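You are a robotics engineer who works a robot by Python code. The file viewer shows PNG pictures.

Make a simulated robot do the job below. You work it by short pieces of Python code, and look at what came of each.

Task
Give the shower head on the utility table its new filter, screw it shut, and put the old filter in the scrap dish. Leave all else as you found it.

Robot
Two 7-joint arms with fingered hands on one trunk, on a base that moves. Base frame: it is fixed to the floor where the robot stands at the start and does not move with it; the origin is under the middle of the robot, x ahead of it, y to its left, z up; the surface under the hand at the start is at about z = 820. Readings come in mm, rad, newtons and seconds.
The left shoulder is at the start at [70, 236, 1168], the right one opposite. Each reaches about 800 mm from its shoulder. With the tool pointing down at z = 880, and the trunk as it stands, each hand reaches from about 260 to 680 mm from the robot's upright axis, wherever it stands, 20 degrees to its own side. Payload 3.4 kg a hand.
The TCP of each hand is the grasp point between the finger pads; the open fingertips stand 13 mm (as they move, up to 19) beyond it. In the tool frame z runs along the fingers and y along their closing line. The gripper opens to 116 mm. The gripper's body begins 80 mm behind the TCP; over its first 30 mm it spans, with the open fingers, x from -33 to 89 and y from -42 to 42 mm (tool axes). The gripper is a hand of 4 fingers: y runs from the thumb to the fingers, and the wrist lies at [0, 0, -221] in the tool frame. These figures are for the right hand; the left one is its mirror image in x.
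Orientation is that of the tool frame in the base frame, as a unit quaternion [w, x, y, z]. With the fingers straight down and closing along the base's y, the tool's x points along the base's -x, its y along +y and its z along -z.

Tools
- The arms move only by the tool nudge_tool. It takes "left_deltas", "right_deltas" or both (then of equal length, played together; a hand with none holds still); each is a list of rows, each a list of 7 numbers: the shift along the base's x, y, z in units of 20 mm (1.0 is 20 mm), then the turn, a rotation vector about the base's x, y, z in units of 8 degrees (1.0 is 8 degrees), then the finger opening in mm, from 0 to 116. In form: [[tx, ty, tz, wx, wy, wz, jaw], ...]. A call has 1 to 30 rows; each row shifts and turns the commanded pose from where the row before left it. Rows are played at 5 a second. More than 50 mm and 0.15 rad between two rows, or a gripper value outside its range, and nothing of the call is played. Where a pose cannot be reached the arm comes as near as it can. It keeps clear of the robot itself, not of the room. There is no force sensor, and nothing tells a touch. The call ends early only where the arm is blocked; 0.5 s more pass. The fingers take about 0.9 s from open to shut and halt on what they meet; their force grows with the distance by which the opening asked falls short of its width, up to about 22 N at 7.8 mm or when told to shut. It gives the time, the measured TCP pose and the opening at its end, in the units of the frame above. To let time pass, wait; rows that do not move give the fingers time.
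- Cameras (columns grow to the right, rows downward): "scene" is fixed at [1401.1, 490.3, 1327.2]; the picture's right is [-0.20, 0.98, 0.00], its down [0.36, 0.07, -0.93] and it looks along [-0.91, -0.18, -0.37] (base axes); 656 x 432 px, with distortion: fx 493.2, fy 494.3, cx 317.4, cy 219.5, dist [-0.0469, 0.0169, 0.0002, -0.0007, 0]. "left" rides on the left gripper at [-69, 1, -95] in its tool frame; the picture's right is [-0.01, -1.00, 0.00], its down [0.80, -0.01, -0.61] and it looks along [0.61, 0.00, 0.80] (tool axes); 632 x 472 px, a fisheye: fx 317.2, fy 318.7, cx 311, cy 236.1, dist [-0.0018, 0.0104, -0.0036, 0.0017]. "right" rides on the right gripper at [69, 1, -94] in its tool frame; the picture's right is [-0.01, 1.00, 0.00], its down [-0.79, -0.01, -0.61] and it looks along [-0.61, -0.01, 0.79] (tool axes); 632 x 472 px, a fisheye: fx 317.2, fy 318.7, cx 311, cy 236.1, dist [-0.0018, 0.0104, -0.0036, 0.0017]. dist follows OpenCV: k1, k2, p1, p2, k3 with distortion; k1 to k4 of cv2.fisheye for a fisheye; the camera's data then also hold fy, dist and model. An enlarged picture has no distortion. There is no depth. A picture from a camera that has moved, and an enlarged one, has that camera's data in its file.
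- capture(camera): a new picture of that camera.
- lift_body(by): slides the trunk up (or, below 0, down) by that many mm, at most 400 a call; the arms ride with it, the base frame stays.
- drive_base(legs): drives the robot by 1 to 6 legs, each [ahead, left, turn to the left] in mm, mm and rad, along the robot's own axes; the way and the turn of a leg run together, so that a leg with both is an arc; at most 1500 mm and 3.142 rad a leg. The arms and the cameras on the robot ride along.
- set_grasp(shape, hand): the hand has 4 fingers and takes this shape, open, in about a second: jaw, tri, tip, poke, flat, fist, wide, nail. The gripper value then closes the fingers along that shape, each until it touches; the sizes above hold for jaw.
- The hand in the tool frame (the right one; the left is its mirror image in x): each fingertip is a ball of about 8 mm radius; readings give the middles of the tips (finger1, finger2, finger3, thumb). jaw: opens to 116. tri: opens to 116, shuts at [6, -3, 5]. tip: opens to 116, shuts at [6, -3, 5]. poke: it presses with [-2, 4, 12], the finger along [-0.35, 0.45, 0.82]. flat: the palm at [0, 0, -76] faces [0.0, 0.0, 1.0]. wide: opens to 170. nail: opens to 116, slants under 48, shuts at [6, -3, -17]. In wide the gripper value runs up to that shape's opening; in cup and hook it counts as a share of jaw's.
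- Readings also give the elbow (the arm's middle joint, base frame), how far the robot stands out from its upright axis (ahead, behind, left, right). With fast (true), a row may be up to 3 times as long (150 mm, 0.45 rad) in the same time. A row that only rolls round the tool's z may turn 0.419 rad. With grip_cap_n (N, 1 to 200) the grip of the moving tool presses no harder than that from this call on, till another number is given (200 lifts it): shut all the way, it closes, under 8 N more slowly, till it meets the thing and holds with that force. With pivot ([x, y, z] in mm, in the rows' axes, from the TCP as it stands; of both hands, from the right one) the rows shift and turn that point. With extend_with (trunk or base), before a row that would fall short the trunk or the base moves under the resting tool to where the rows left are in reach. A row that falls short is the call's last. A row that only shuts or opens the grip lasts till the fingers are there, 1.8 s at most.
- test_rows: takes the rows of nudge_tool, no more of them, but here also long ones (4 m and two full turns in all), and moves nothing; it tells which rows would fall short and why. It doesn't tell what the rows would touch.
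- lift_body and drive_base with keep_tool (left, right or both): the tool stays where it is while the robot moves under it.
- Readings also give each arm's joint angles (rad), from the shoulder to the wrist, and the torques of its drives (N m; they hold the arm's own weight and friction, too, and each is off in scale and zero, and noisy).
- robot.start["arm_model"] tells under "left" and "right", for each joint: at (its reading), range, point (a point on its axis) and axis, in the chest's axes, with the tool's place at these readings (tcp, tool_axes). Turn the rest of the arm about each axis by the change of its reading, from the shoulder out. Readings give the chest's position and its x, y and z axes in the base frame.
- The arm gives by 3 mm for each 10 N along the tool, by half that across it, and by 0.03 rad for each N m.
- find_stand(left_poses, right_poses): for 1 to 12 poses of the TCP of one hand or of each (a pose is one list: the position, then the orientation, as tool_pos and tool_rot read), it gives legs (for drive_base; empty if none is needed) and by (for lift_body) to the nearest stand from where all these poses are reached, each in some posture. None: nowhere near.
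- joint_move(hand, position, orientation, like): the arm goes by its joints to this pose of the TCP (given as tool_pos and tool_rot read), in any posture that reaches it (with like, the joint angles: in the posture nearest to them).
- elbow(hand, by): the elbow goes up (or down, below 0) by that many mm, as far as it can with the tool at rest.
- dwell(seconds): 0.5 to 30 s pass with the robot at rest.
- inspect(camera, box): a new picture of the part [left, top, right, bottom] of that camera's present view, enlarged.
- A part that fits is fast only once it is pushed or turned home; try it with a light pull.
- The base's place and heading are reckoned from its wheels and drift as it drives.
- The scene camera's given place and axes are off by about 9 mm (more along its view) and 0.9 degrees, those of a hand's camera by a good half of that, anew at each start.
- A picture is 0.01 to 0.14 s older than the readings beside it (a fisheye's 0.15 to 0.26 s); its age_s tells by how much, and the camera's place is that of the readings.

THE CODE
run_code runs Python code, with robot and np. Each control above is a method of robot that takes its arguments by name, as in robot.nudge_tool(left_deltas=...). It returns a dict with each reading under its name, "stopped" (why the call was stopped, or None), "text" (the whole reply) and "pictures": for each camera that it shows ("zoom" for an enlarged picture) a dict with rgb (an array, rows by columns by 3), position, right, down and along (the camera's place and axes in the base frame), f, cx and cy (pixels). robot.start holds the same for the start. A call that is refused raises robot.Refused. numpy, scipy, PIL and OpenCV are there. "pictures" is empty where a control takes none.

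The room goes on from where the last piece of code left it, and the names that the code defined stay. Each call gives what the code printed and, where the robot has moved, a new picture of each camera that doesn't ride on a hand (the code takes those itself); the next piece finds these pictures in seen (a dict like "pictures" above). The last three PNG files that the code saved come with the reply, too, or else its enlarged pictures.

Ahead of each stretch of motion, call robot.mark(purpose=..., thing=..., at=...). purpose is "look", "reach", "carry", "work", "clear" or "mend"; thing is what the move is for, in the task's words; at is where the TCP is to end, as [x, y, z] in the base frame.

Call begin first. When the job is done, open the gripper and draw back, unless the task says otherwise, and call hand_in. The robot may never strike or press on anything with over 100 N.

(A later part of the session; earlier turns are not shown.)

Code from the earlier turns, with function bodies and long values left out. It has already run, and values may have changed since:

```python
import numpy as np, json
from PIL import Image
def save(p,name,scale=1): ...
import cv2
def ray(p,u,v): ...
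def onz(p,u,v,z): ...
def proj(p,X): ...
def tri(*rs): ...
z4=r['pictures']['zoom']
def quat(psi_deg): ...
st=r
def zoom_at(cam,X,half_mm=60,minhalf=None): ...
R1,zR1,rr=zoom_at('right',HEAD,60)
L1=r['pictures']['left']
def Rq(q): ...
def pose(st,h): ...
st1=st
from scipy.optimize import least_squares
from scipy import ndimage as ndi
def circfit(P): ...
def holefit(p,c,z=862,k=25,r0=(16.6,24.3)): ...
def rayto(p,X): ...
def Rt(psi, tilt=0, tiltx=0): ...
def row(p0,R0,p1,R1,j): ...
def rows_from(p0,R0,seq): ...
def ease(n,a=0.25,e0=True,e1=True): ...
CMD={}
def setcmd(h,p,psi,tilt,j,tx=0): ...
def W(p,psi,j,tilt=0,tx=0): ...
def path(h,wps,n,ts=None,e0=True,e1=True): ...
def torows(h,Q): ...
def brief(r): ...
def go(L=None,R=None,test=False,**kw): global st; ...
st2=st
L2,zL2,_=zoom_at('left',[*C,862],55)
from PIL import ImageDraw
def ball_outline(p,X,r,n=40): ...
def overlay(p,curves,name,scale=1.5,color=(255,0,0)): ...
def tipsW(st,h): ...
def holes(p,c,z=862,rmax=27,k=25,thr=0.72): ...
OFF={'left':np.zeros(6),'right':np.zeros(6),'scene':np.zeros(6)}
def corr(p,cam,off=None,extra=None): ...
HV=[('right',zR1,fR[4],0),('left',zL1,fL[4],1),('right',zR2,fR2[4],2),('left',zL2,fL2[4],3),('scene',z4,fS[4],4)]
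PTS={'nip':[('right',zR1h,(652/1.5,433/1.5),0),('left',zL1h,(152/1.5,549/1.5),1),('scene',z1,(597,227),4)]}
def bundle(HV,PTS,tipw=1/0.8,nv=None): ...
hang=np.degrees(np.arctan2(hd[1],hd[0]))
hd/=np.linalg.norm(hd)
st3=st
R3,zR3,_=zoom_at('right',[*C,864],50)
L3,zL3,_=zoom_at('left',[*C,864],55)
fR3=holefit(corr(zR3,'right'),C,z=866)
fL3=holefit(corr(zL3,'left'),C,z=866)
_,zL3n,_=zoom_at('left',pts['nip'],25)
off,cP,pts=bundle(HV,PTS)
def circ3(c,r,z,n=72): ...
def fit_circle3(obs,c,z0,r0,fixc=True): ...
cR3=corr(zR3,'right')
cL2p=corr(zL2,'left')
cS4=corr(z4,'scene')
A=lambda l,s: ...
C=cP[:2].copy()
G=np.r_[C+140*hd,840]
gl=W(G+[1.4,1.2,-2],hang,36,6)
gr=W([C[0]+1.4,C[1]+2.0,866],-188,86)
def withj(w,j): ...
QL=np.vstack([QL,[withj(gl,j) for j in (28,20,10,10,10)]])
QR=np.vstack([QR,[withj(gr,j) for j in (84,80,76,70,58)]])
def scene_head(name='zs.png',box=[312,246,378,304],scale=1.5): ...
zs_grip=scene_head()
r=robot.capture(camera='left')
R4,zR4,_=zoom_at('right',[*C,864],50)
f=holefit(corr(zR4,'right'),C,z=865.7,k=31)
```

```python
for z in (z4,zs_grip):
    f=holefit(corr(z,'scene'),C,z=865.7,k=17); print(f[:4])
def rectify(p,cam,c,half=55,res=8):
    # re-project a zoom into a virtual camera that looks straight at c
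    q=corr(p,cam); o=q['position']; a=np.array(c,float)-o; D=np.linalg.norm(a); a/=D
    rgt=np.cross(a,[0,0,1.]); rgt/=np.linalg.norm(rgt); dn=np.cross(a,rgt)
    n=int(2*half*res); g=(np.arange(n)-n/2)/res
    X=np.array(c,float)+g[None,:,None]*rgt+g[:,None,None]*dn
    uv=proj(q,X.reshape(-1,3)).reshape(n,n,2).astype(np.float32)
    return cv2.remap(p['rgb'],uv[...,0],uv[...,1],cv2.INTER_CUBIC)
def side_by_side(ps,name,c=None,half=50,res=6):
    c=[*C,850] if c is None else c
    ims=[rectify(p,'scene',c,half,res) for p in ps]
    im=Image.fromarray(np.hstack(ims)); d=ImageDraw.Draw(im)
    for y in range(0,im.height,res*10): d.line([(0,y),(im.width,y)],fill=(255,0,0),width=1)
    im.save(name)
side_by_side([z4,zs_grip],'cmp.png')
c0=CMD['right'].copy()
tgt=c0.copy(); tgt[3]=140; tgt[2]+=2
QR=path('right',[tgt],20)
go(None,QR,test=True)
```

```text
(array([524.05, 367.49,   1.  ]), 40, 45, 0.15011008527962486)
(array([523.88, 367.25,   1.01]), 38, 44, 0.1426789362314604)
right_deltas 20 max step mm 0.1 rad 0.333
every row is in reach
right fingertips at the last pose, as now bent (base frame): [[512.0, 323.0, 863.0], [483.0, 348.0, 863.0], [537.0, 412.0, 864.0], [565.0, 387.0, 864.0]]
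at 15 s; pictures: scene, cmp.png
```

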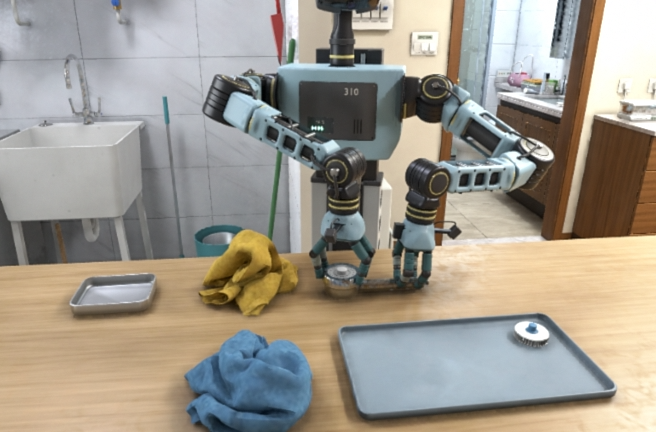

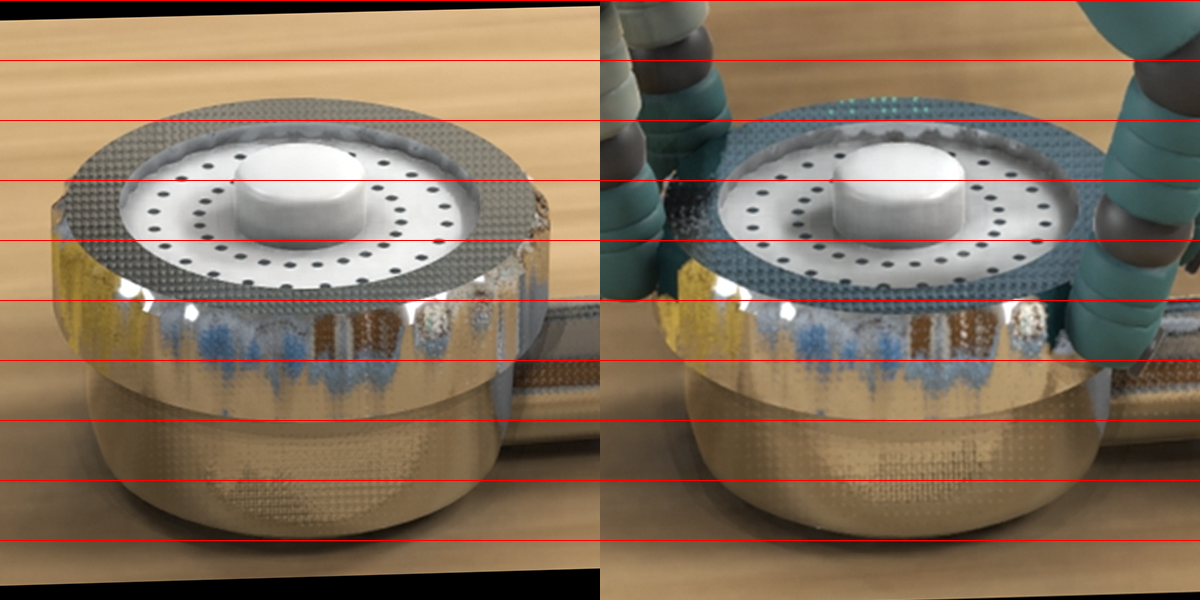

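```python
def rollrows(h,dpsi,n,dz=0,e0=True,e1=True):
    t=CMD[h].copy(); t[3]+=dpsi; t[2]+=dz
    return path(h,[t],n,e0=e0,e1=e1)
robot.mark(purpose='work',thing='shower head screw ring (unscrew)',at=[524,368,867])
QR=rollrows('right',110,10,dz=0.6)
try:
    r=go(None,QR)
except robot.Refused as e:
    print('refused',e); r=go(None,rollrows('right',110,10))
zs_a=scene_head(None); side_by_side([z4,zs_a],'cmp.png')
R5,zR5,_=zoom_at('right',[*C,864],50); save(zR5,'zr.png',1.2)
f=holefit(corr(zR5,'right'),C,z=865.7,k=31); print(f[:4])
f=holefit(corr(zs_a,'scene'),C,z=865.7,k=17); print(f[:4])
```

```text
t 17.3 stopped None
left [482.9 499.9 841.4] psi 107.1 z-axis [0.033, -0.106, -0.994] grip 24.1 q [0.716, 0.976, -0.953, 2.049, -1.984, 1.546, 1.211] tau [11.48, 4.47, 4.85, 1.57, -0.14, 0.11, -0.04]
    cmd [483.45 502.35 838.   107.33   6.     0.    10.  ] tips [[-19.4, 16.7, 2.9], [19.2, 14.9, 2.9], [19.1, -15.2, 2.7], [-19.0, -17.0, 2.7]]
right [524.7 367.9 867.8] psi -78.4 z-axis [-0.003, -0.0, -1.0] grip 67.0 q [1.609, -0.017, -1.88, 1.295, 1.696, -1.283, 1.08] tau [12.07, -0.13, 5.04, -0.86, -0.01, -0.07, -0.05]
    cmd [525.15 369.5  866.6  -78.     0.     0.    58.  ] tips [[19.8, 41.9, 4.4], [-18.1, 42.1, 5.2], [-18.4, -41.8, 4.6], [19.6, -40.8, 5.0]]
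["right joints allow a turn about the tool's z of: [1.92, -4.014]"]
(array([526.2 , 367.61,   1.02]), 44, 52, 0.1098475430872373)
(array([524.03, 366.85,   1.02]), 9, 11, 0.07009083255300574)
at 17 s; pictures: scene, cmp.png, zr.png
```

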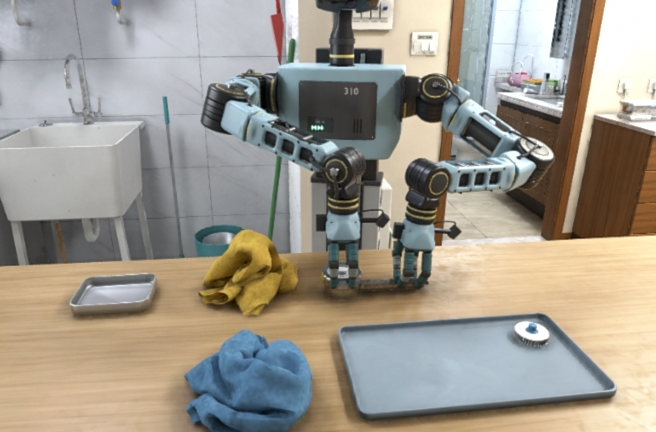

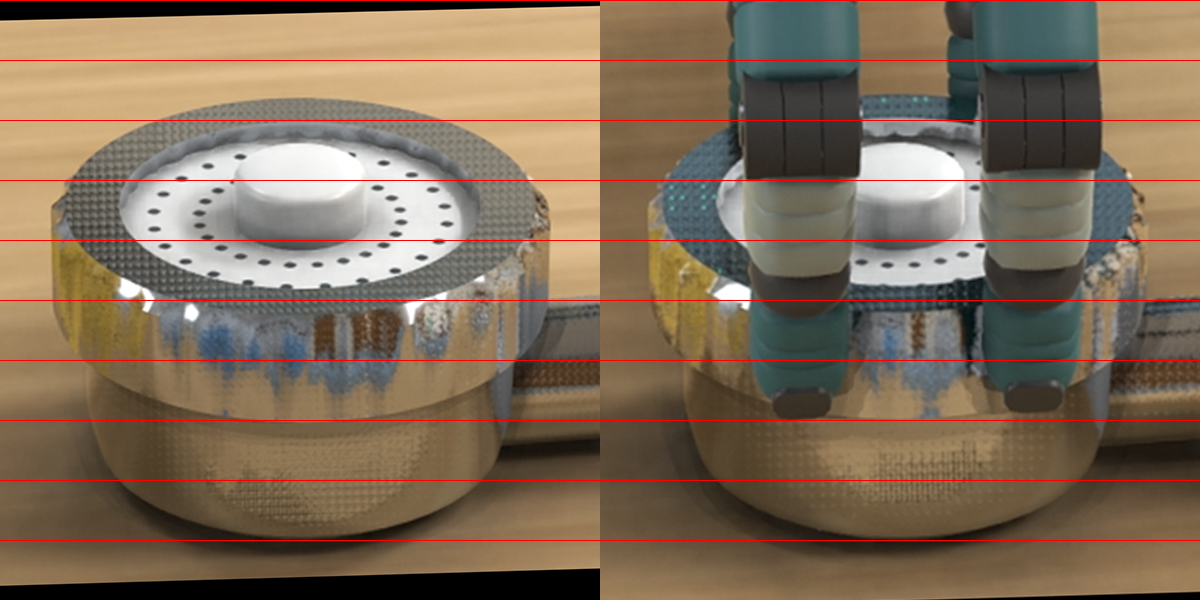

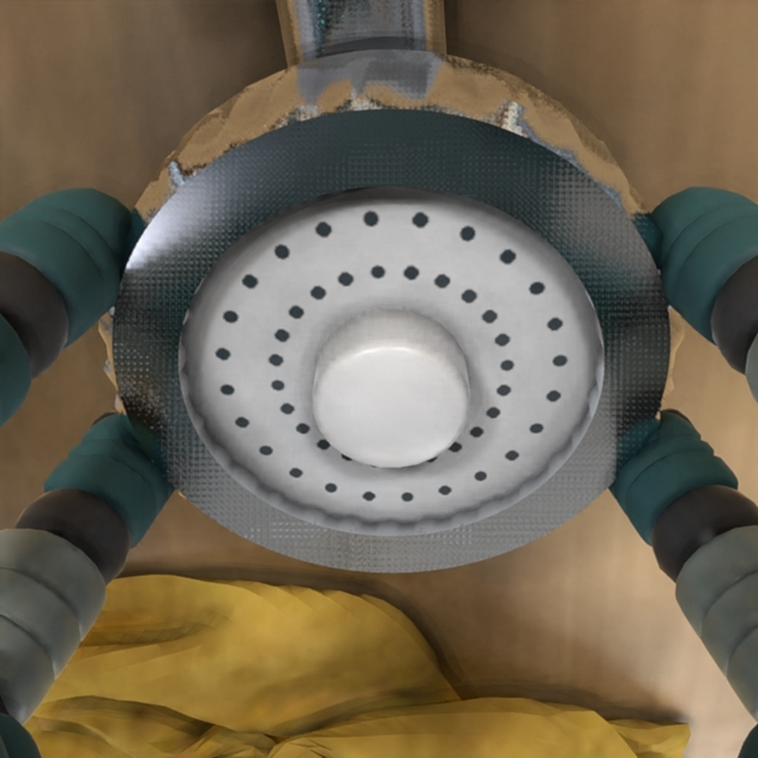

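```python
r=go(None,rollrows('right',222,13,dz=1.2))
zs_b=scene_head(None); side_by_side([z4,zs_b],'cmp.png')
def prof(p,x0=-3,x1=3,res=20,half=50):
    im=rectify(p,'scene',[*C,850],half,res).astype(float); n=im.shape[0]
    return im[:,int(n/2+x0*res):int(n/2+x1*res)].mean(1),(np.arange(n)-n/2)/res
def edges(p,x0=-3,x1=3,thr=2.0):
    a,g=prof(p,x0,x1); d=np.linalg.norm(ndi.gaussian_filter1d(a,2,axis=0,order=1),axis=1)
    i=np.nonzero((d[1:-1]>d[:-2])&(d[1:-1]>=d[2:])&(d[1:-1]>thr))[0]+1
    return [(round(float(g[k]),2),round(float(d[k]),1)) for k in i]
for z in (z4,zs_grip,zs_a,zs_b): print(edges(z,thr=3))
R6,zR6,_=zoom_at('right',[*C,864],50); save(zR6,'zr.png',1.2)
```

```text
t 20.5 stopped None
left [482.9 500.1 841.8] psi 107.1 z-axis [0.033, -0.106, -0.994] grip 24.1 q [0.714, 0.977, -0.953, 2.047, -1.986, 1.543, 1.21] tau [11.05, 3.61, 4.72, 2.09, 0.16, -0.33, -0.03]
    cmd [483.45 502.35 838.   107.33   6.     0.    10.  ] tips [[-19.4, 16.7, 2.9], [19.2, 14.9, 2.9], [19.1, -15.2, 2.7], [-19.0, -17.0, 2.7]]
right [524.2 366.7 869.2] psi 144.1 z-axis [-0.001, -0.004, -1.0] grip 66.8 q [1.541, -0.003, -1.794, 1.29, 1.604, -1.351, -2.796] tau [11.17, -0.78, 6.89, 0.58, 0.38, 0.37, -0.04]
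    cmd [525.15 369.5  867.8  144.     0.     0.    58.  ] tips [[19.8, 41.9, 4.4], [-19.3, 41.4, 5.4], [-18.4, -41.8, 4.6], [19.6, -40.8, 5.0]]
["right joints allow a turn about the tool's z of: [5.76, -0.175]"]
[(-47.9, 51.1), (-33.75, 11.1), (-29.8, 6.7), (-29.25, 4.0), (-26.9, 4.9), (-26.2, 19.5), (-16.5, 5.6), (-8.35, 15.4), (-7.0, 5.0), (-6.25, 11.6), (-5.55, 14.1), (-2.7, 7.6), (-1.95, 22.2), (-1.45, 3.2), (20.2, 5.5), (23.05, 3.3), (35.35, 3.2), (35.8, 3.4), (36.8, 3.1), (39.45, 5.2), (42.4, 3.8), (46.1, 25.4)]
[(-33.9, 4.1), (-32.9, 3.1), (-32.05, 4.8), (-31.3, 3.7), (-29.9, 9.9), (-28.15, 3.9), (-27.35, 3.6), (-26.25, 19.8), (-16.75, 4.9), (-8.5, 11.4), (-6.4, 10.1), (-5.65, 10.1), (-2.8, 4.3), (-2.05, 8.1), (-1.25, 3.5), (-0.5, 3.4), (0.45, 3.2), (1.15, 3.4), (2.3, 7.7), (20.05, 4.1), (23.75, 3.1), (27.1, 3.1), (39.45, 5.9), (49.85, 8.5)]
[(-34.35, 5.7), (-33.8, 4.4), (-30.45, 12.7), (-29.85, 3.9), (-27.5, 13.0), (-26.25, 24.6), (-16.7, 4.4), (-16.55, 4.4), (-8.4, 10.5), (-7.0, 3.7), (-6.25, 10.5), (-5.55, 13.8), (-2.45, 20.6), (-0.6, 3.9), (1.2, 4.0), (1.95, 8.2), (19.75, 3.8), (39.45, 6.1), (49.85, 7.9)]
[(-35.55, 4.8), (-33.85, 4.7), (-33.05, 3.6), (-31.65, 13.8), (-30.15, 3.6), (-28.8, 19.4), (-26.5, 29.3), (-16.8, 3.1), (-8.65, 5.6), (-7.25, 4.4), (-6.55, 7.2), (-5.85, 10.8), (-3.95, 19.2), (-3.25, 4.7), (-2.3, 3.8), (-0.5, 4.6), (0.4, 8.7), (18.25, 4.9), (25.7, 3.3), (28.15, 3.4), (29.85, 3.2), (31.55, 3.5), (32.2, 3.8), (33.15, 3.0), (33.85, 3.0), (39.15, 5.0), (39.45, 5.5), (41.95, 3.6), (49.85, 8.7)]
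at 21 s; pictures: scene, cmp.png, zr.png
```

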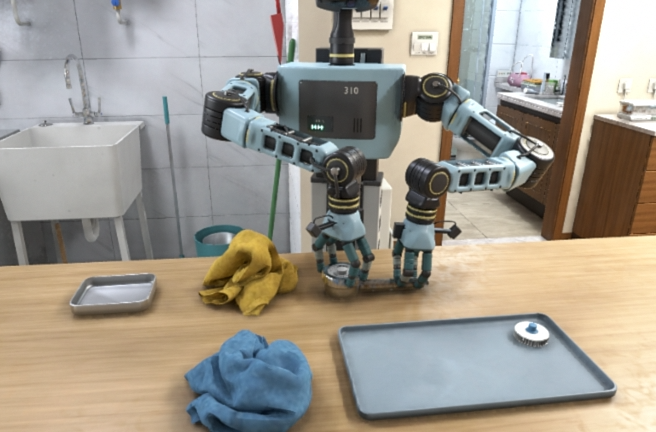

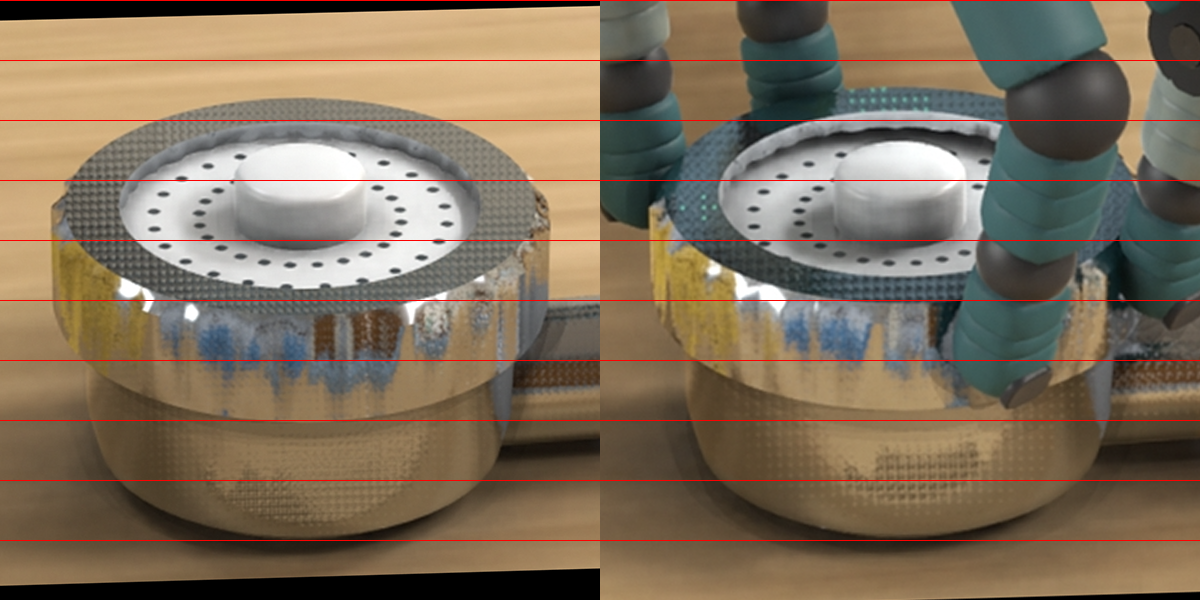

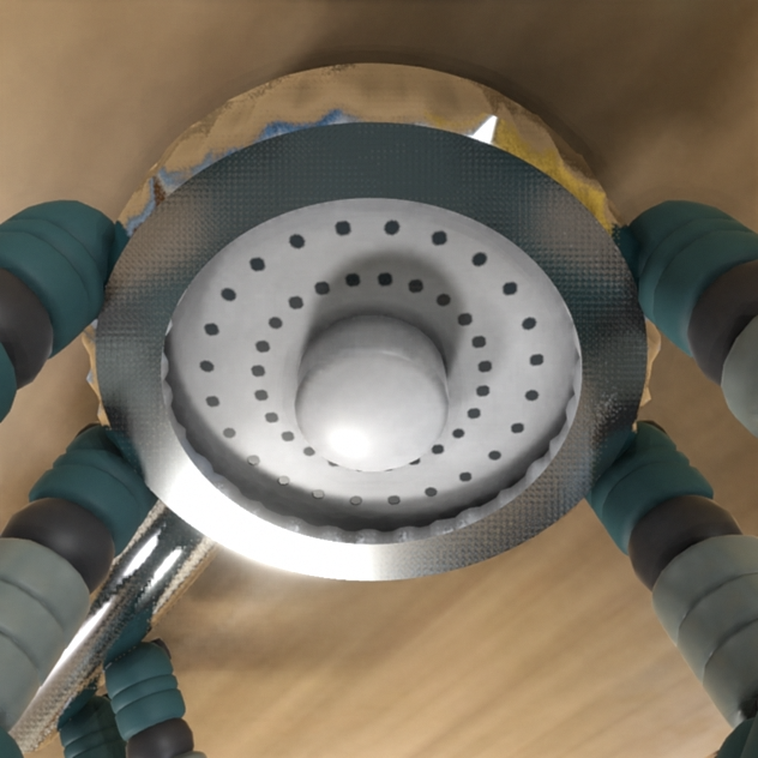

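```python
r=go(None,rollrows('right',0,2,dz=3))
zs_c=scene_head(None); side_by_side([zs_b,zs_c],'cmp.png')
for z in (zs_b,zs_c): print(edges(z,thr=4.5))
```

```text
t 21.6 stopped None
left [483.3 500.  842.3] psi 107.1 z-axis [0.034, -0.109, -0.993] grip 24.1 q [0.712, 0.979, -0.951, 2.049, -1.984, 1.539, 1.21] tau [10.1, 4.11, 4.56, 2.25, 0.04, -0.38, -0.02]
    cmd [483.45 502.35 838.   107.33   6.     0.    10.  ] tips [[-19.4, 16.7, 2.9], [19.2, 14.9, 2.9], [19.1, -15.2, 2.7], [-19.0, -17.0, 2.7]]
right [523.7 367.  870.8] psi 144.0 z-axis [-0.004, -0.005, -1.0] grip 66.6 q [1.545, -0.005, -1.791, 1.29, 1.606, -1.358, -2.793] tau [14.47, -1.39, 8.29, -0.3, 0.23, 0.44, 0.07]
    cmd [525.15 369.5  870.8  144.     0.     0.    58.  ] tips [[19.8, 41.9, 4.4], [-18.9, 41.9, 4.7], [-18.4, -41.8, 4.6], [19.7, -41.2, 4.1]]
["right joints allow a turn about the tool's z of: [5.76, -0.175]"]
[(-35.55, 4.8), (-33.85, 4.7), (-31.65, 13.8), (-28.8, 19.4), (-26.5, 29.3), (-8.65, 5.6), (-6.55, 7.2), (-5.85, 10.8), (-3.95, 19.2), (-3.25, 4.7), (-0.5, 4.6), (0.4, 8.7), (18.25, 4.9), (39.15, 5.0), (39.45, 5.5), (49.85, 8.7)]
[(-37.1, 7.0), (-33.25, 14.1), (-30.4, 19.3), (-28.25, 28.5), (-10.4, 5.7), (-8.4, 6.3), (-7.75, 9.3), (-5.9, 15.9), (-4.0, 4.8), (-2.3, 5.0), (-1.6, 8.2), (16.3, 5.4), (37.45, 7.3), (49.85, 8.6)]
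at 22 s; pictures: scene, cmp.png
```

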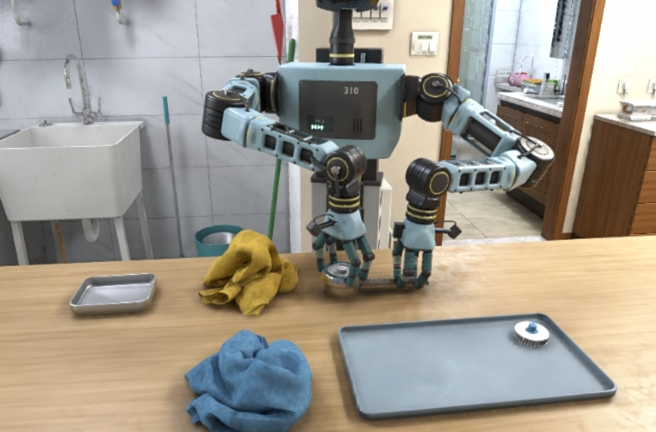

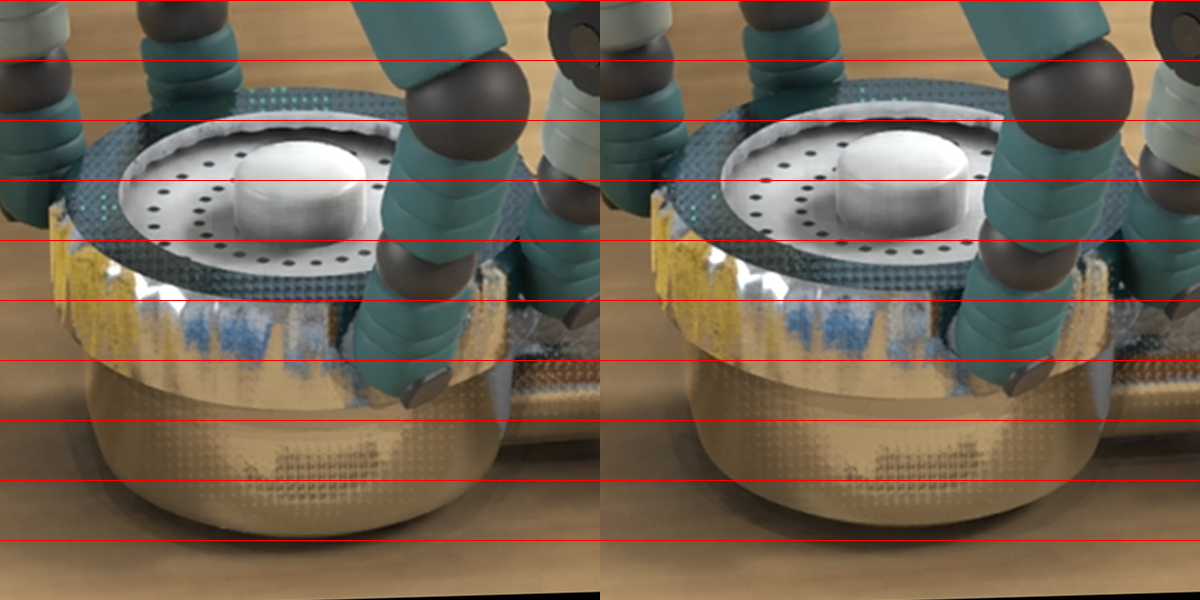

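```python
def regrip_rows(h,psi_to,z,jopen=88,jshut=58,n=18,xy=None):
    c=CMD[h].copy(); a=c.copy(); a[2]=z
    if xy is not None: a[:2]=xy
    Q=[]
    b=withj(a,jopen); Q+= [withj(a,78)]
    s=ease(n,a=0.15)
    for k in range(n):
        w=b.copy(); w[3]=c[3]+s[k]*(psi_to-c[3]); Q.append(w)
    Q[-1][6]=82
    Q+=[withj(Q[-1],72),withj(Q[-1],jshut)]
    return np.array(Q)
d=CMD['right'].copy(); d[2]=867.6
Q=np.vstack([[d],regrip_rows('right',-184,867.3)])
go(None,Q,test=True)
r=go(None,Q)
zs_d=scene_head(None)
r=go(None,rollrows('right',326,19,dz=1.8))
zs_e=scene_head(None); side_by_side([zs_d,zs_e],'cmp.png')
for z in (zs_d,zs_e): print(edges(z,thr=4.5))
```

```text
right_deltas 22 max step mm 3.2 rad 0.347
every row is in reach
right fingertips at the last pose, as now bent (base frame): [[540.0, 324.0, 863.0], [502.0, 327.0, 863.0], [508.0, 411.0, 863.0], [546.0, 407.0, 864.0]]
t 28.0 stopped None
left [483.5 499.5 842.1] psi 107.1 z-axis [0.032, -0.108, -0.994] grip 24.1 q [0.726, 0.981, -0.963, 2.049, -1.981, 1.539, 1.213] tau [10.5, 4.95, 4.48, 1.74, 0.03, 0.14, -0.02]
    cmd [483.45 502.35 838.   107.33   6.     0.    10.  ] tips [[-18.9, 16.1, 2.4], [19.2, 14.9, 2.9], [19.1, -15.2, 2.7], [-19.0, -17.0, 2.7]]
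right [523.2 365.4 867.1] psi 175.9 z-axis [-0.006, 0.0, -1.0] grip 64.6 q [1.677, -0.042, -1.963, 1.293, 1.796, -1.225, 2.913] tau [13.32, 1.64, 6.2, -1.63, -0.19, 0.03, -0.02]
    cmd [ 525.15  369.5   867.3  -184.      0.      0.     58.  ] tips [[19.8, 41.9, 4.4], [-18.6, 40.2, 5.3], [-19.2, -40.0, 4.9], [19.6, -40.5, 4.6]]
["right joints allow a turn about the tool's z of: [0.349, -5.934]"]
t 32.4 stopped None
left [482.7 501.4 842.2] psi 107.1 z-axis [0.036, -0.106, -0.994] grip 24.1 q [0.728, 0.981, -0.963, 2.049, -1.981, 1.541, 1.215] tau [9.47, 4.58, 3.9, 1.85, 0.08, -0.15, -0.06]
    cmd [483.45 502.35 838.   107.33   6.     0.    10.  ] tips [[-18.9, 16.1, 2.4], [19.2, 13.6, 2.1], [19.1, -15.2, 2.7], [-19.0, -17.0, 2.7]]
right [524.1 367.4 870.1] psi 141.8 z-axis [-0.004, 0.001, -1.0] grip 64.4 q [1.555, -0.005, -1.805, 1.288, 1.623, -1.342, -2.759] tau [11.99, -0.44, 6.37, -0.22, -0.04, 0.4, -0.08]
    cmd [525.15 369.5  869.1  142.     0.     0.    58.  ] tips [[19.8, 41.9, 4.4], [-18.6, 40.2, 5.3], [-19.2, -40.0, 4.9], [19.0, -40.1, 3.9]]
["right joints allow a turn about the tool's z of: [5.76, -0.175]"]
[(-33.8, 4.7), (-31.7, 14.4), (-28.85, 19.8), (-26.5, 28.4), (-8.65, 6.5), (-6.6, 7.1), (-5.9, 6.6), (-4.05, 7.3), (0.35, 7.4), (18.25, 4.7), (39.35, 5.9), (49.85, 8.6)]
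[(-37.0, 5.4), (-35.65, 4.7), (-33.15, 16.8), (-30.4, 18.7), (-29.35, 8.9), (-26.35, 25.1), (-6.45, 7.2), (-5.9, 5.6), (-5.4, 11.4), (-1.1, 6.3), (27.25, 4.7), (39.2, 4.9), (39.5, 5.2), (49.85, 8.5)]
at 32 s; pictures: scene, cmp.png
```

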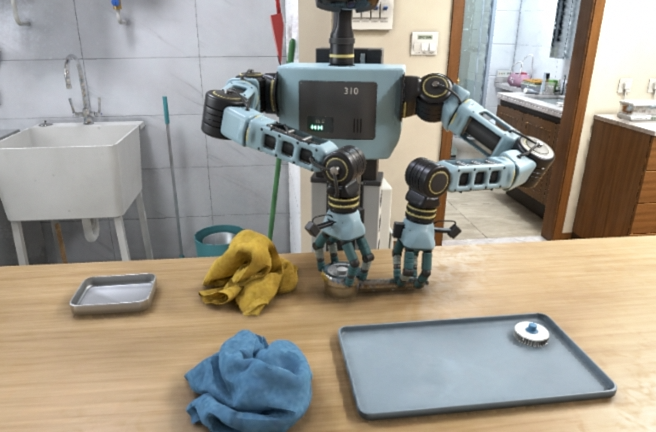

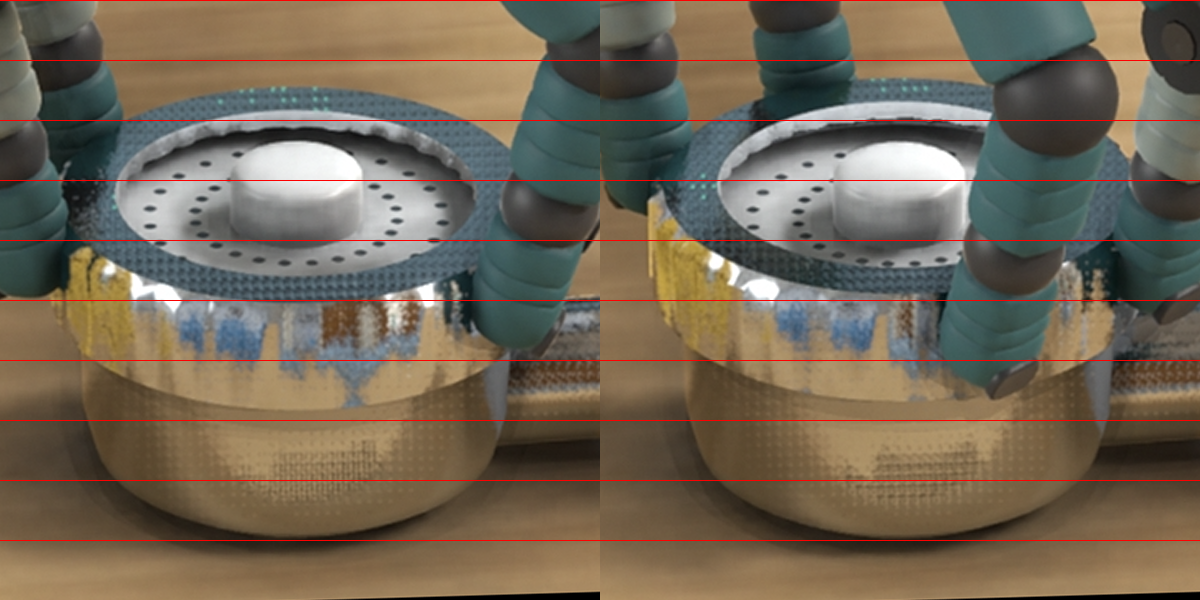

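```python
r=go(None,rollrows('right',0,2,dz=2.5))
zs_f=scene_head(None); side_by_side([zs_e,zs_f],'cmp.png')
for z in (zs_e,zs_f): print(edges(z,thr=4.5))
```

```text
t 33.4 stopped None
left [482.8 501.6 842.5] psi 107.1 z-axis [0.034, -0.105, -0.994] grip 24.0 q [0.728, 0.981, -0.962, 2.051, -1.979, 1.541, 1.215] tau [9.01, 4.2, 3.78, 1.66, -0.07, -0.26, -0.06]
    cmd [483.45 502.35 838.   107.33   6.     0.    10.  ] tips [[-18.9, 16.1, 2.4], [19.2, 13.6, 2.1], [19.1, -15.2, 2.7], [-19.0, -17.0, 2.7]]
right [524.1 368.5 871.2] psi 141.7 z-axis [-0.003, -0.001, -1.0] grip 64.5 q [1.559, -0.005, -1.803, 1.292, 1.623, -1.344, -2.754] tau [14.14, -1.37, 8.45, -0.12, 0.09, 0.36, -0.01]
    cmd [525.15 369.5  871.6  142.     0.     0.    58.  ] tips [[19.8, 41.9, 4.4], [-18.6, 40.2, 5.3], [-19.2, -40.0, 4.9], [19.0, -40.1, 3.9]]
["right joints allow a turn about the tool's z of: [5.76, -0.175]"]
[(-37.0, 5.4), (-35.65, 4.7), (-33.15, 16.8), (-30.4, 18.7), (-29.35, 8.9), (-26.35, 25.1), (-6.45, 7.2), (-5.9, 5.6), (-5.4, 11.4), (-1.1, 6.3), (27.25, 4.7), (39.2, 4.9), (39.5, 5.2), (49.85, 8.5)]
[(-37.9, 9.0), (-37.3, 4.6), (-34.05, 18.7), (-31.25, 19.7), (-30.15, 8.9), (-27.4, 25.2), (-8.25, 5.7), (-7.55, 6.2), (-6.6, 5.3), (-2.35, 6.2), (38.2, 6.4), (49.85, 8.6)]
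at 33 s; pictures: scene, cmp.png
```

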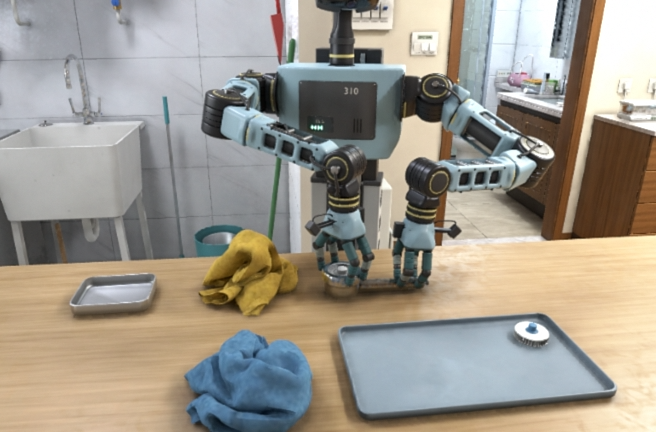

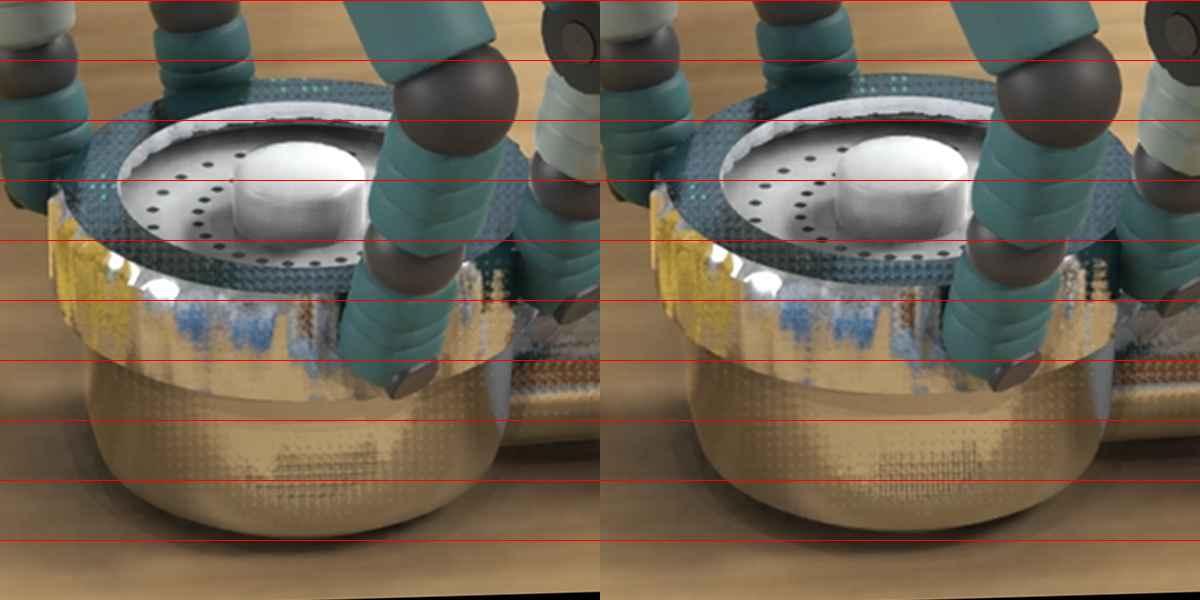

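```python
def stroke_pull(dpsi=326,n=19,dz=1.8,pull=2.5):
    Q=rollrows('right',dpsi,n,dz=dz)
    Q[-5:,2]+=np.linspace(0.2,1,5)*pull
    return Q
d=CMD['right'].copy(); d[2]=869.2
Q=np.vstack([[d],regrip_rows('right',-184,868.3)])
r=go(None,Q)
zs_g=scene_head(None)
r=go(None,stroke_pull())
zs_h=scene_head(None); side_by_side([zs_g,zs_h],'cmp.png')
for z in (zs_g,zs_h): print(edges(z,thr=4.5))
```

```text
t 39.9 stopped None
left [483.  501.4 842.7] psi 107.1 z-axis [0.032, -0.105, -0.994] grip 24.2 q [0.737, 0.983, -0.967, 2.051, -1.974, 1.546, 1.216] tau [8.75, 4.75, 3.28, 1.55, -0.01, 0.01, -0.03]
    cmd [483.45 502.35 838.   107.33   6.     0.    10.  ] tips [[-18.9, 16.1, 2.4], [19.8, 16.0, 3.0], [19.1, -15.2, 2.7], [-17.6, -17.2, 4.0]]
right [524.3 367.7 867.3] psi 176.0 z-axis [-0.002, -0.002, -1.0] grip 64.2 q [1.681, -0.047, -1.963, 1.292, 1.798, -1.225, 2.911] tau [13.17, 0.7, 7.2, -1.28, 0.1, 0.37, -0.05]
    cmd [ 525.15  369.5   868.3  -184.      0.      0.     58.  ] tips [[19.8, 41.9, 4.4], [-19.2, 44.0, 4.1], [-19.2, -40.0, 4.9], [19.5, -37.9, 3.5]]
["right joints allow a turn about the tool's z of: [0.349, -5.934]"]
t 44.3 stopped None
left [483.3 500.3 844. ] psi 107.1 z-axis [0.032, -0.105, -0.994] grip 24.2 q [0.735, 0.981, -0.97, 2.049, -1.977, 1.541, 1.215] tau [8.87, 5.06, 3.44, 1.42, -0.03, -0.12, -0.03]
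    cmd [483.45 502.35 838.   107.33   6.     0.    10.  ] tips [[-18.6, 16.0, 3.1], [18.8, 15.0, 3.3], [19.1, -15.2, 2.7], [-18.0, -18.1, 3.0]]
right [523.9 367.5 873.5] psi 141.9 z-axis [-0.004, 0.001, -1.0] grip 64.3 q [1.545, 0.003, -1.778, 1.297, 1.602, -1.363, -2.759] tau [12.12, 0.15, 6.84, -0.09, 0.03, 0.11, -0.01]
    cmd [525.15 369.5  872.6  142.     0.     0.    58.  ] tips [[18.6, 41.5, 5.5], [-19.6, 43.2, 5.4], [-18.8, -41.7, 4.6], [19.2, -39.3, 3.6]]
["right joints allow a turn about the tool's z of: [5.76, -0.175]"]
[(-38.05, 7.3), (-35.6, 4.9), (-34.8, 4.5), (-34.2, 19.7), (-31.45, 20.6), (-30.4, 5.1), (-27.65, 23.6), (-18.4, 4.8), (-18.15, 4.7), (-9.9, 9.6), (-7.85, 7.8), (-7.3, 5.6), (-6.75, 7.6), (-2.55, 4.9), (38.05, 6.1), (49.85, 8.6)]
[(-42.7, 6.3), (-38.9, 19.2), (-36.1, 9.8), (-33.95, 7.8), (-30.7, 12.7), (-30.05, 18.4), (-27.1, 24.1), (38.6, 5.9), (49.85, 8.6)]
at 44 s; pictures: scene, cmp.png
```

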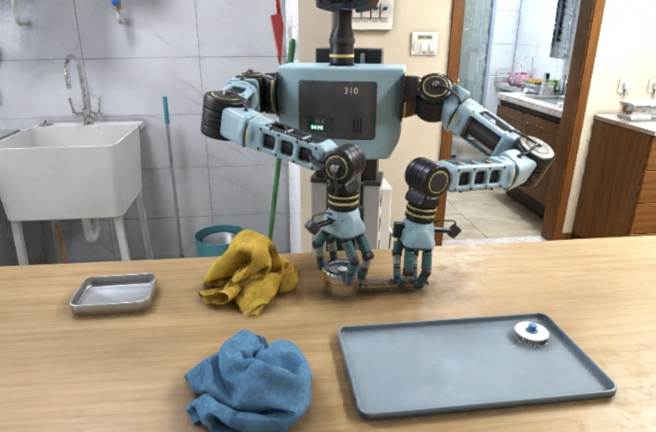

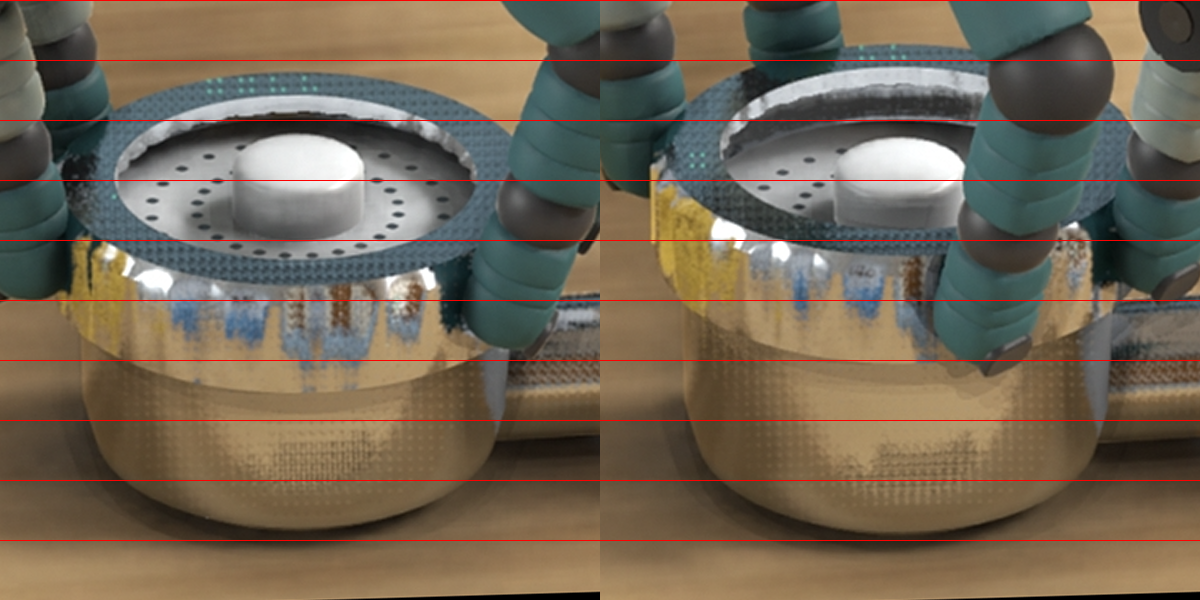

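```python
def ortho(p,cam,z,x0,x1,y0,y1,res=2,grid=50,name=None,marks=()):
    q=corr(p,cam); xs=np.arange(x1,x0,-1/res); ys=np.arange(y1,y0,-1/res)
    X=np.stack(np.broadcast_arrays(xs[:,None],ys[None,:],z),-1).astype(float)
    uv=proj(q,X.reshape(-1,3)).reshape(len(xs),len(ys),2).astype(np.float32)
    im=Image.fromarray(cv2.remap(p['rgb'],uv[...,0],uv[...,1],cv2.INTER_CUBIC)); d=ImageDraw.Draw(im)
    if grid:
        for x in np.arange(np.ceil(x0/grid)*grid,x1,grid): d.line([(0,(x1-x)*res),(im.width,(x1-x)*res)],fill=(255,255,255)); d.text((2,(x1-x)*res+1),'%d'%x,fill=(255,0,0))
        for y in np.arange(np.ceil(y0/grid)*grid,y1,grid): d.line([((y1-y)*res,0),((y1-y)*res,im.height)],fill=(255,255,255)); d.text(((y1-y)*res+2,2),'%d'%y,fill=(255,0,0))
    for (x,y,r_) in marks: d.ellipse([(y1-y-r_)*res,(x1-x-r_)*res,(y1-y+r_)*res,(x1-x+r_)*res],outline=(255,0,0))
    if name: im.save(name)
    return im
ortho(R1,'right',821,280,800,-200,800,res=1.3,name='o1.png',marks=[(420,315,41),(392,410,33)])
ortho(L1,'left',821,250,600,150,650,res=1.6,name='o2.png',marks=[(420,315,41),(392,410,33)])
```

```text
at 44 s; pictures: o1.png, o2.png
```

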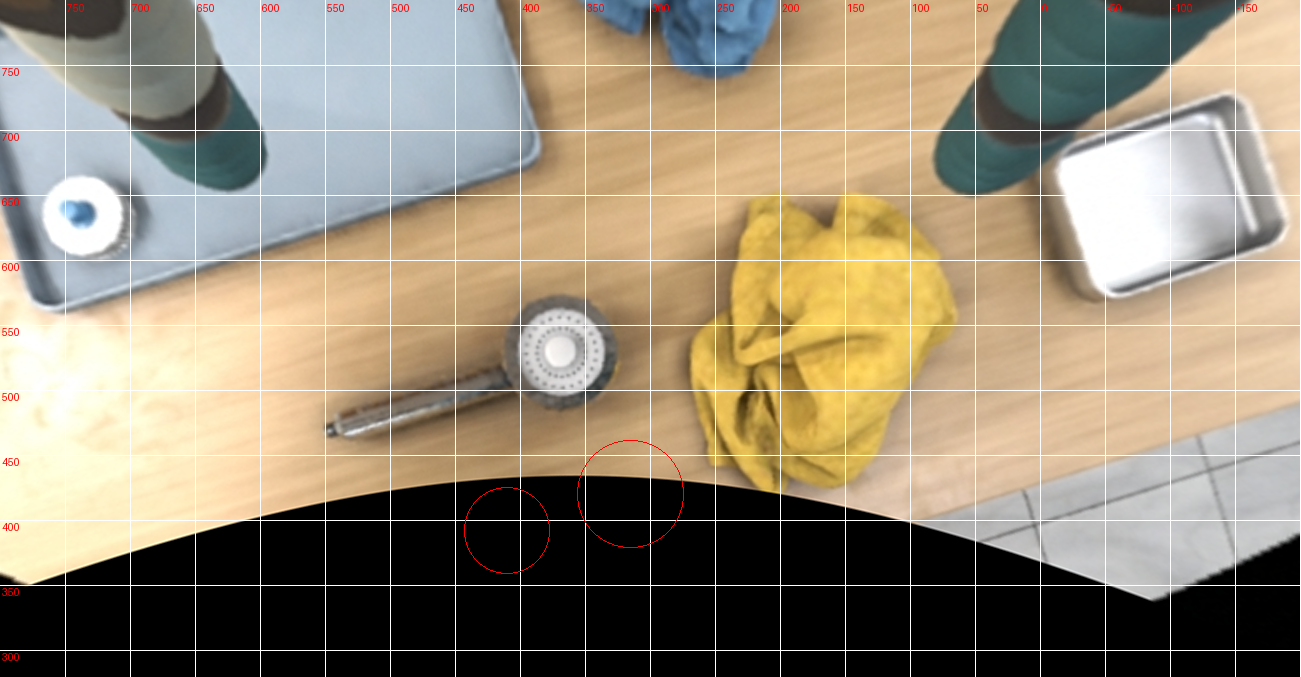

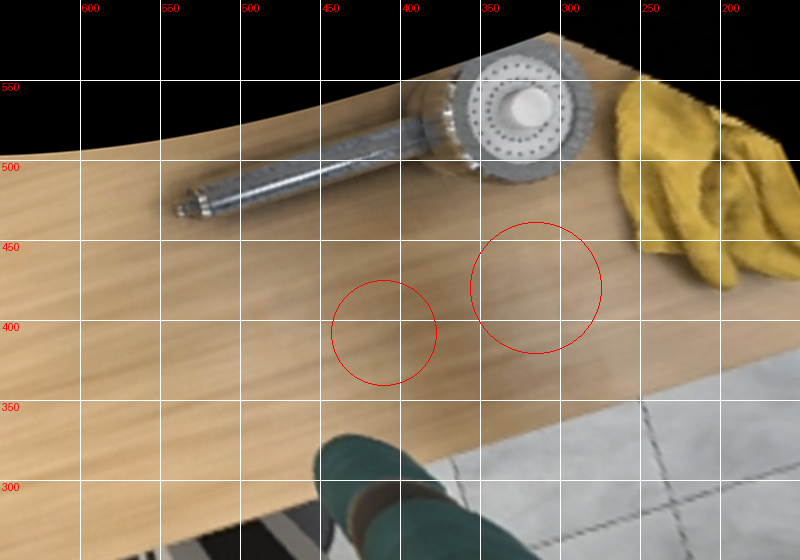

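```python
A_=np.array([415,318.])
robot.mark(purpose='carry',thing='shower head screw ring',at=[415,318,834])
c=CMD['right'].copy()
wps=[W([c[0],c[1],c[2]+16],142,58),W([c[0]-8,c[1]-3,c[2]+32],140,58),W([470,342,905],126,58),W([A_[0]+4,A_[1]+3,868],112,58),W([A_[0]+1,A_[1]+2,838],110,58)]
QR=path('right',wps,16,ts=[0,2.5,4.2,7.5,11.5,15])
l=CMD['left'].copy(); l[2]-=1.5
QL=np.array([l]*16)
go(QL,QR,test=True)
r=go(QL,QR)
zs_i=scene_head('zs.png'); 
z=robot.inspect(camera='scene',box=[295,235,375,300])['pictures']['zoom']; save(z,'zs2.png',1.5)
R7,zR7,_=zoom_at('right',[*A_,835],55); save(R7,'r.png',1.5)
```

```text
left_deltas 16 max step mm 1.5 rad 0.0
right_deltas 16 max step mm 22.0 rad 0.093
every row is in reach
left fingertips at the last pose, as now bent (base frame): [[460.0, 514.0, 833.0], [473.0, 478.0, 837.0], [502.0, 487.0, 837.0], [494.0, 523.0, 833.0]]
right fingertips at the last pose, as now bent (base frame): [[383.0, 286.0, 834.0], [368.0, 321.0, 834.0], [447.0, 350.0, 834.0], [458.0, 314.0, 835.0]]
t 49.0 stopped None
left [482.9 500.3 843.8] psi 107.1 z-axis [0.034, -0.105, -0.994] grip 24.3 q [0.74, 0.984, -0.963, 2.056, -1.969, 1.55, 1.218] tau [6.58, 4.78, 2.02, 1.41, 0.31, 0.3, -0.06]
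    cmd [483.45 502.35 836.5  107.33   6.     0.    10.  ] tips [[-18.6, 16.0, 3.1], [18.8, 15.0, 3.3], [19.1, -15.2, 2.7], [-18.0, -18.1, 3.0]]
right [417.  317.2 840.6] psi 110.2 z-axis [0.0, -0.0, -1.0] grip 64.3 q [1.593, 0.218, -1.915, 1.874, 1.485, -1.237, -1.833] tau [10.31, -0.14, 6.82, 0.49, -0.11, -0.06, -0.02]
    cmd [416. 320. 838. 110.   0.   0.  58.] tips [[18.6, 41.5, 5.5], [-19.6, 43.2, 5.4], [-18.8, -41.7, 4.6], [18.9, -38.7, 4.8]]
["left joints allow a turn about the tool's z of: [4.189, -2.094]", "right joints allow a turn about the tool's z of: [4.887, -1.047]"]
at 49 s; pictures: scene, zs.png, zs2.png, r.png
```

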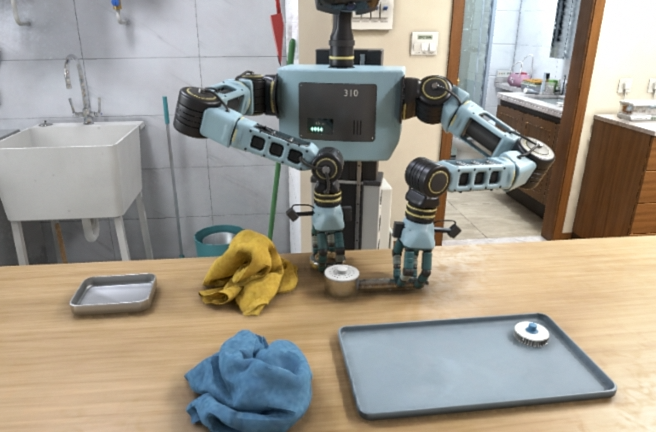

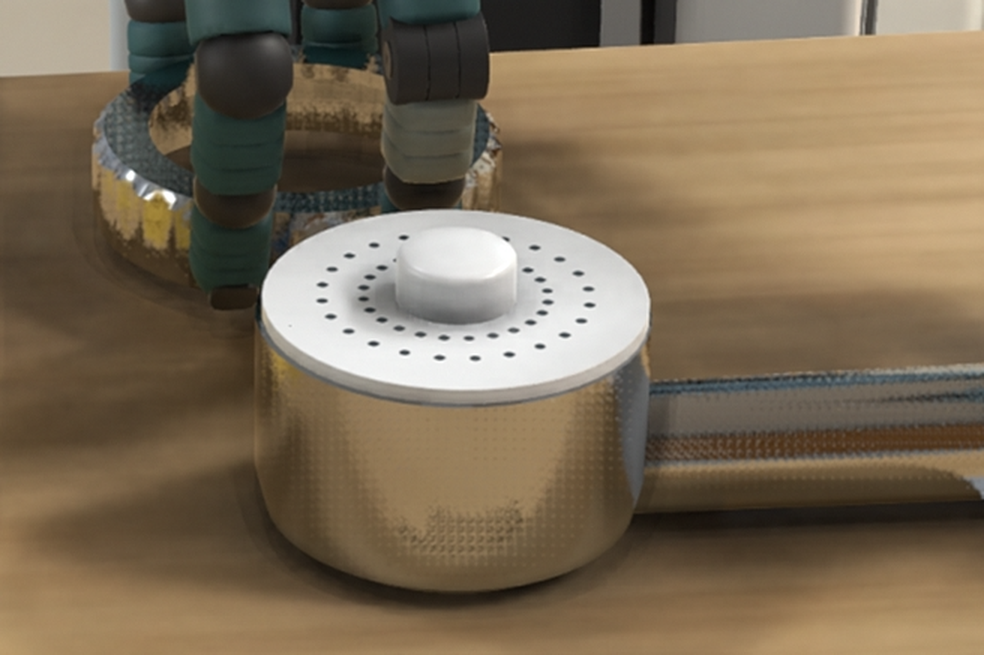

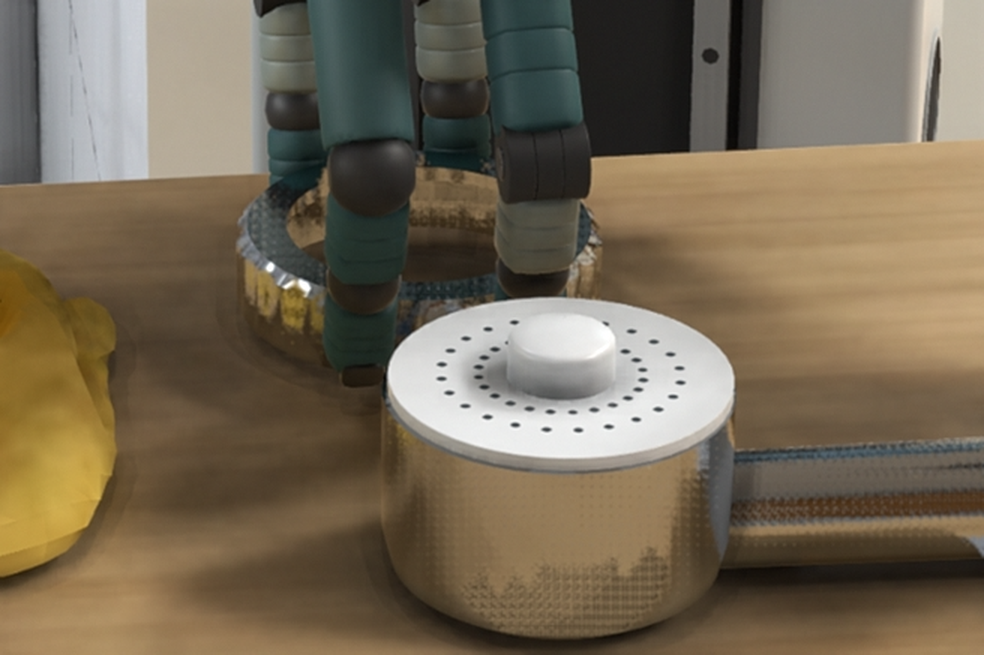

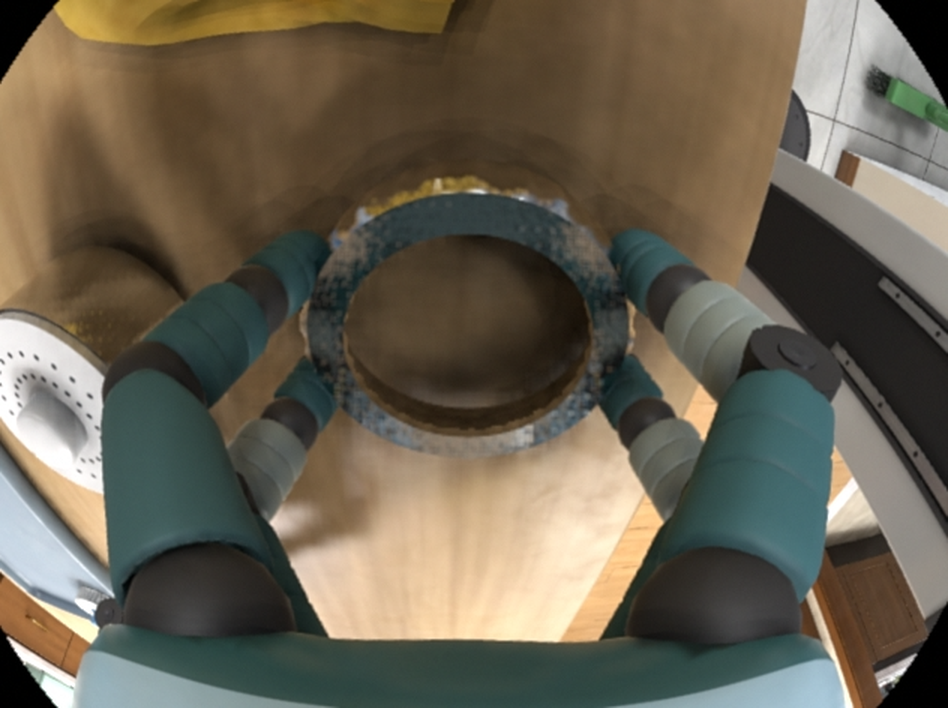

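```python
z=robot.inspect(camera='scene',box=[375,250,445,305])['pictures']['zoom']; save(z,'zs2.png',1.5)
_,zl,_=zoom_at('left',[*G[:2],834],45); save(zl,'zl.png',1.3)
side_by_side([z4,zs_i],'cmp.png')
print(edges(zs_i,thr=4.5))
f=holefit(corr(zs_i,'scene'),C,z=865.7,k=17); print(f[:4])
print(st['chest position'],st['chest axes'])
```

```text
[(-30.25, 20.2), (-9.4, 12.6), (-8.1, 4.9), (-7.3, 12.5), (-6.6, 14.4), (-3.7, 7.0), (-3.0, 6.5), (2.4, 15.1), (4.85, 6.5), (5.5, 4.9), (38.5, 6.0), (49.85, 9.0)]
(array([521.97, 367.09,   1.  ]), 40, 41, 0.10723622189925228)
[72.4, 298.5, 1166.4] [[1.0, -0.0027, -0.002], [0.0027, 1.0, -0.0006], [0.002, 0.0006, 1.0]]
at 49 s; pictures: zs2.png, zl.png, cmp.png
```

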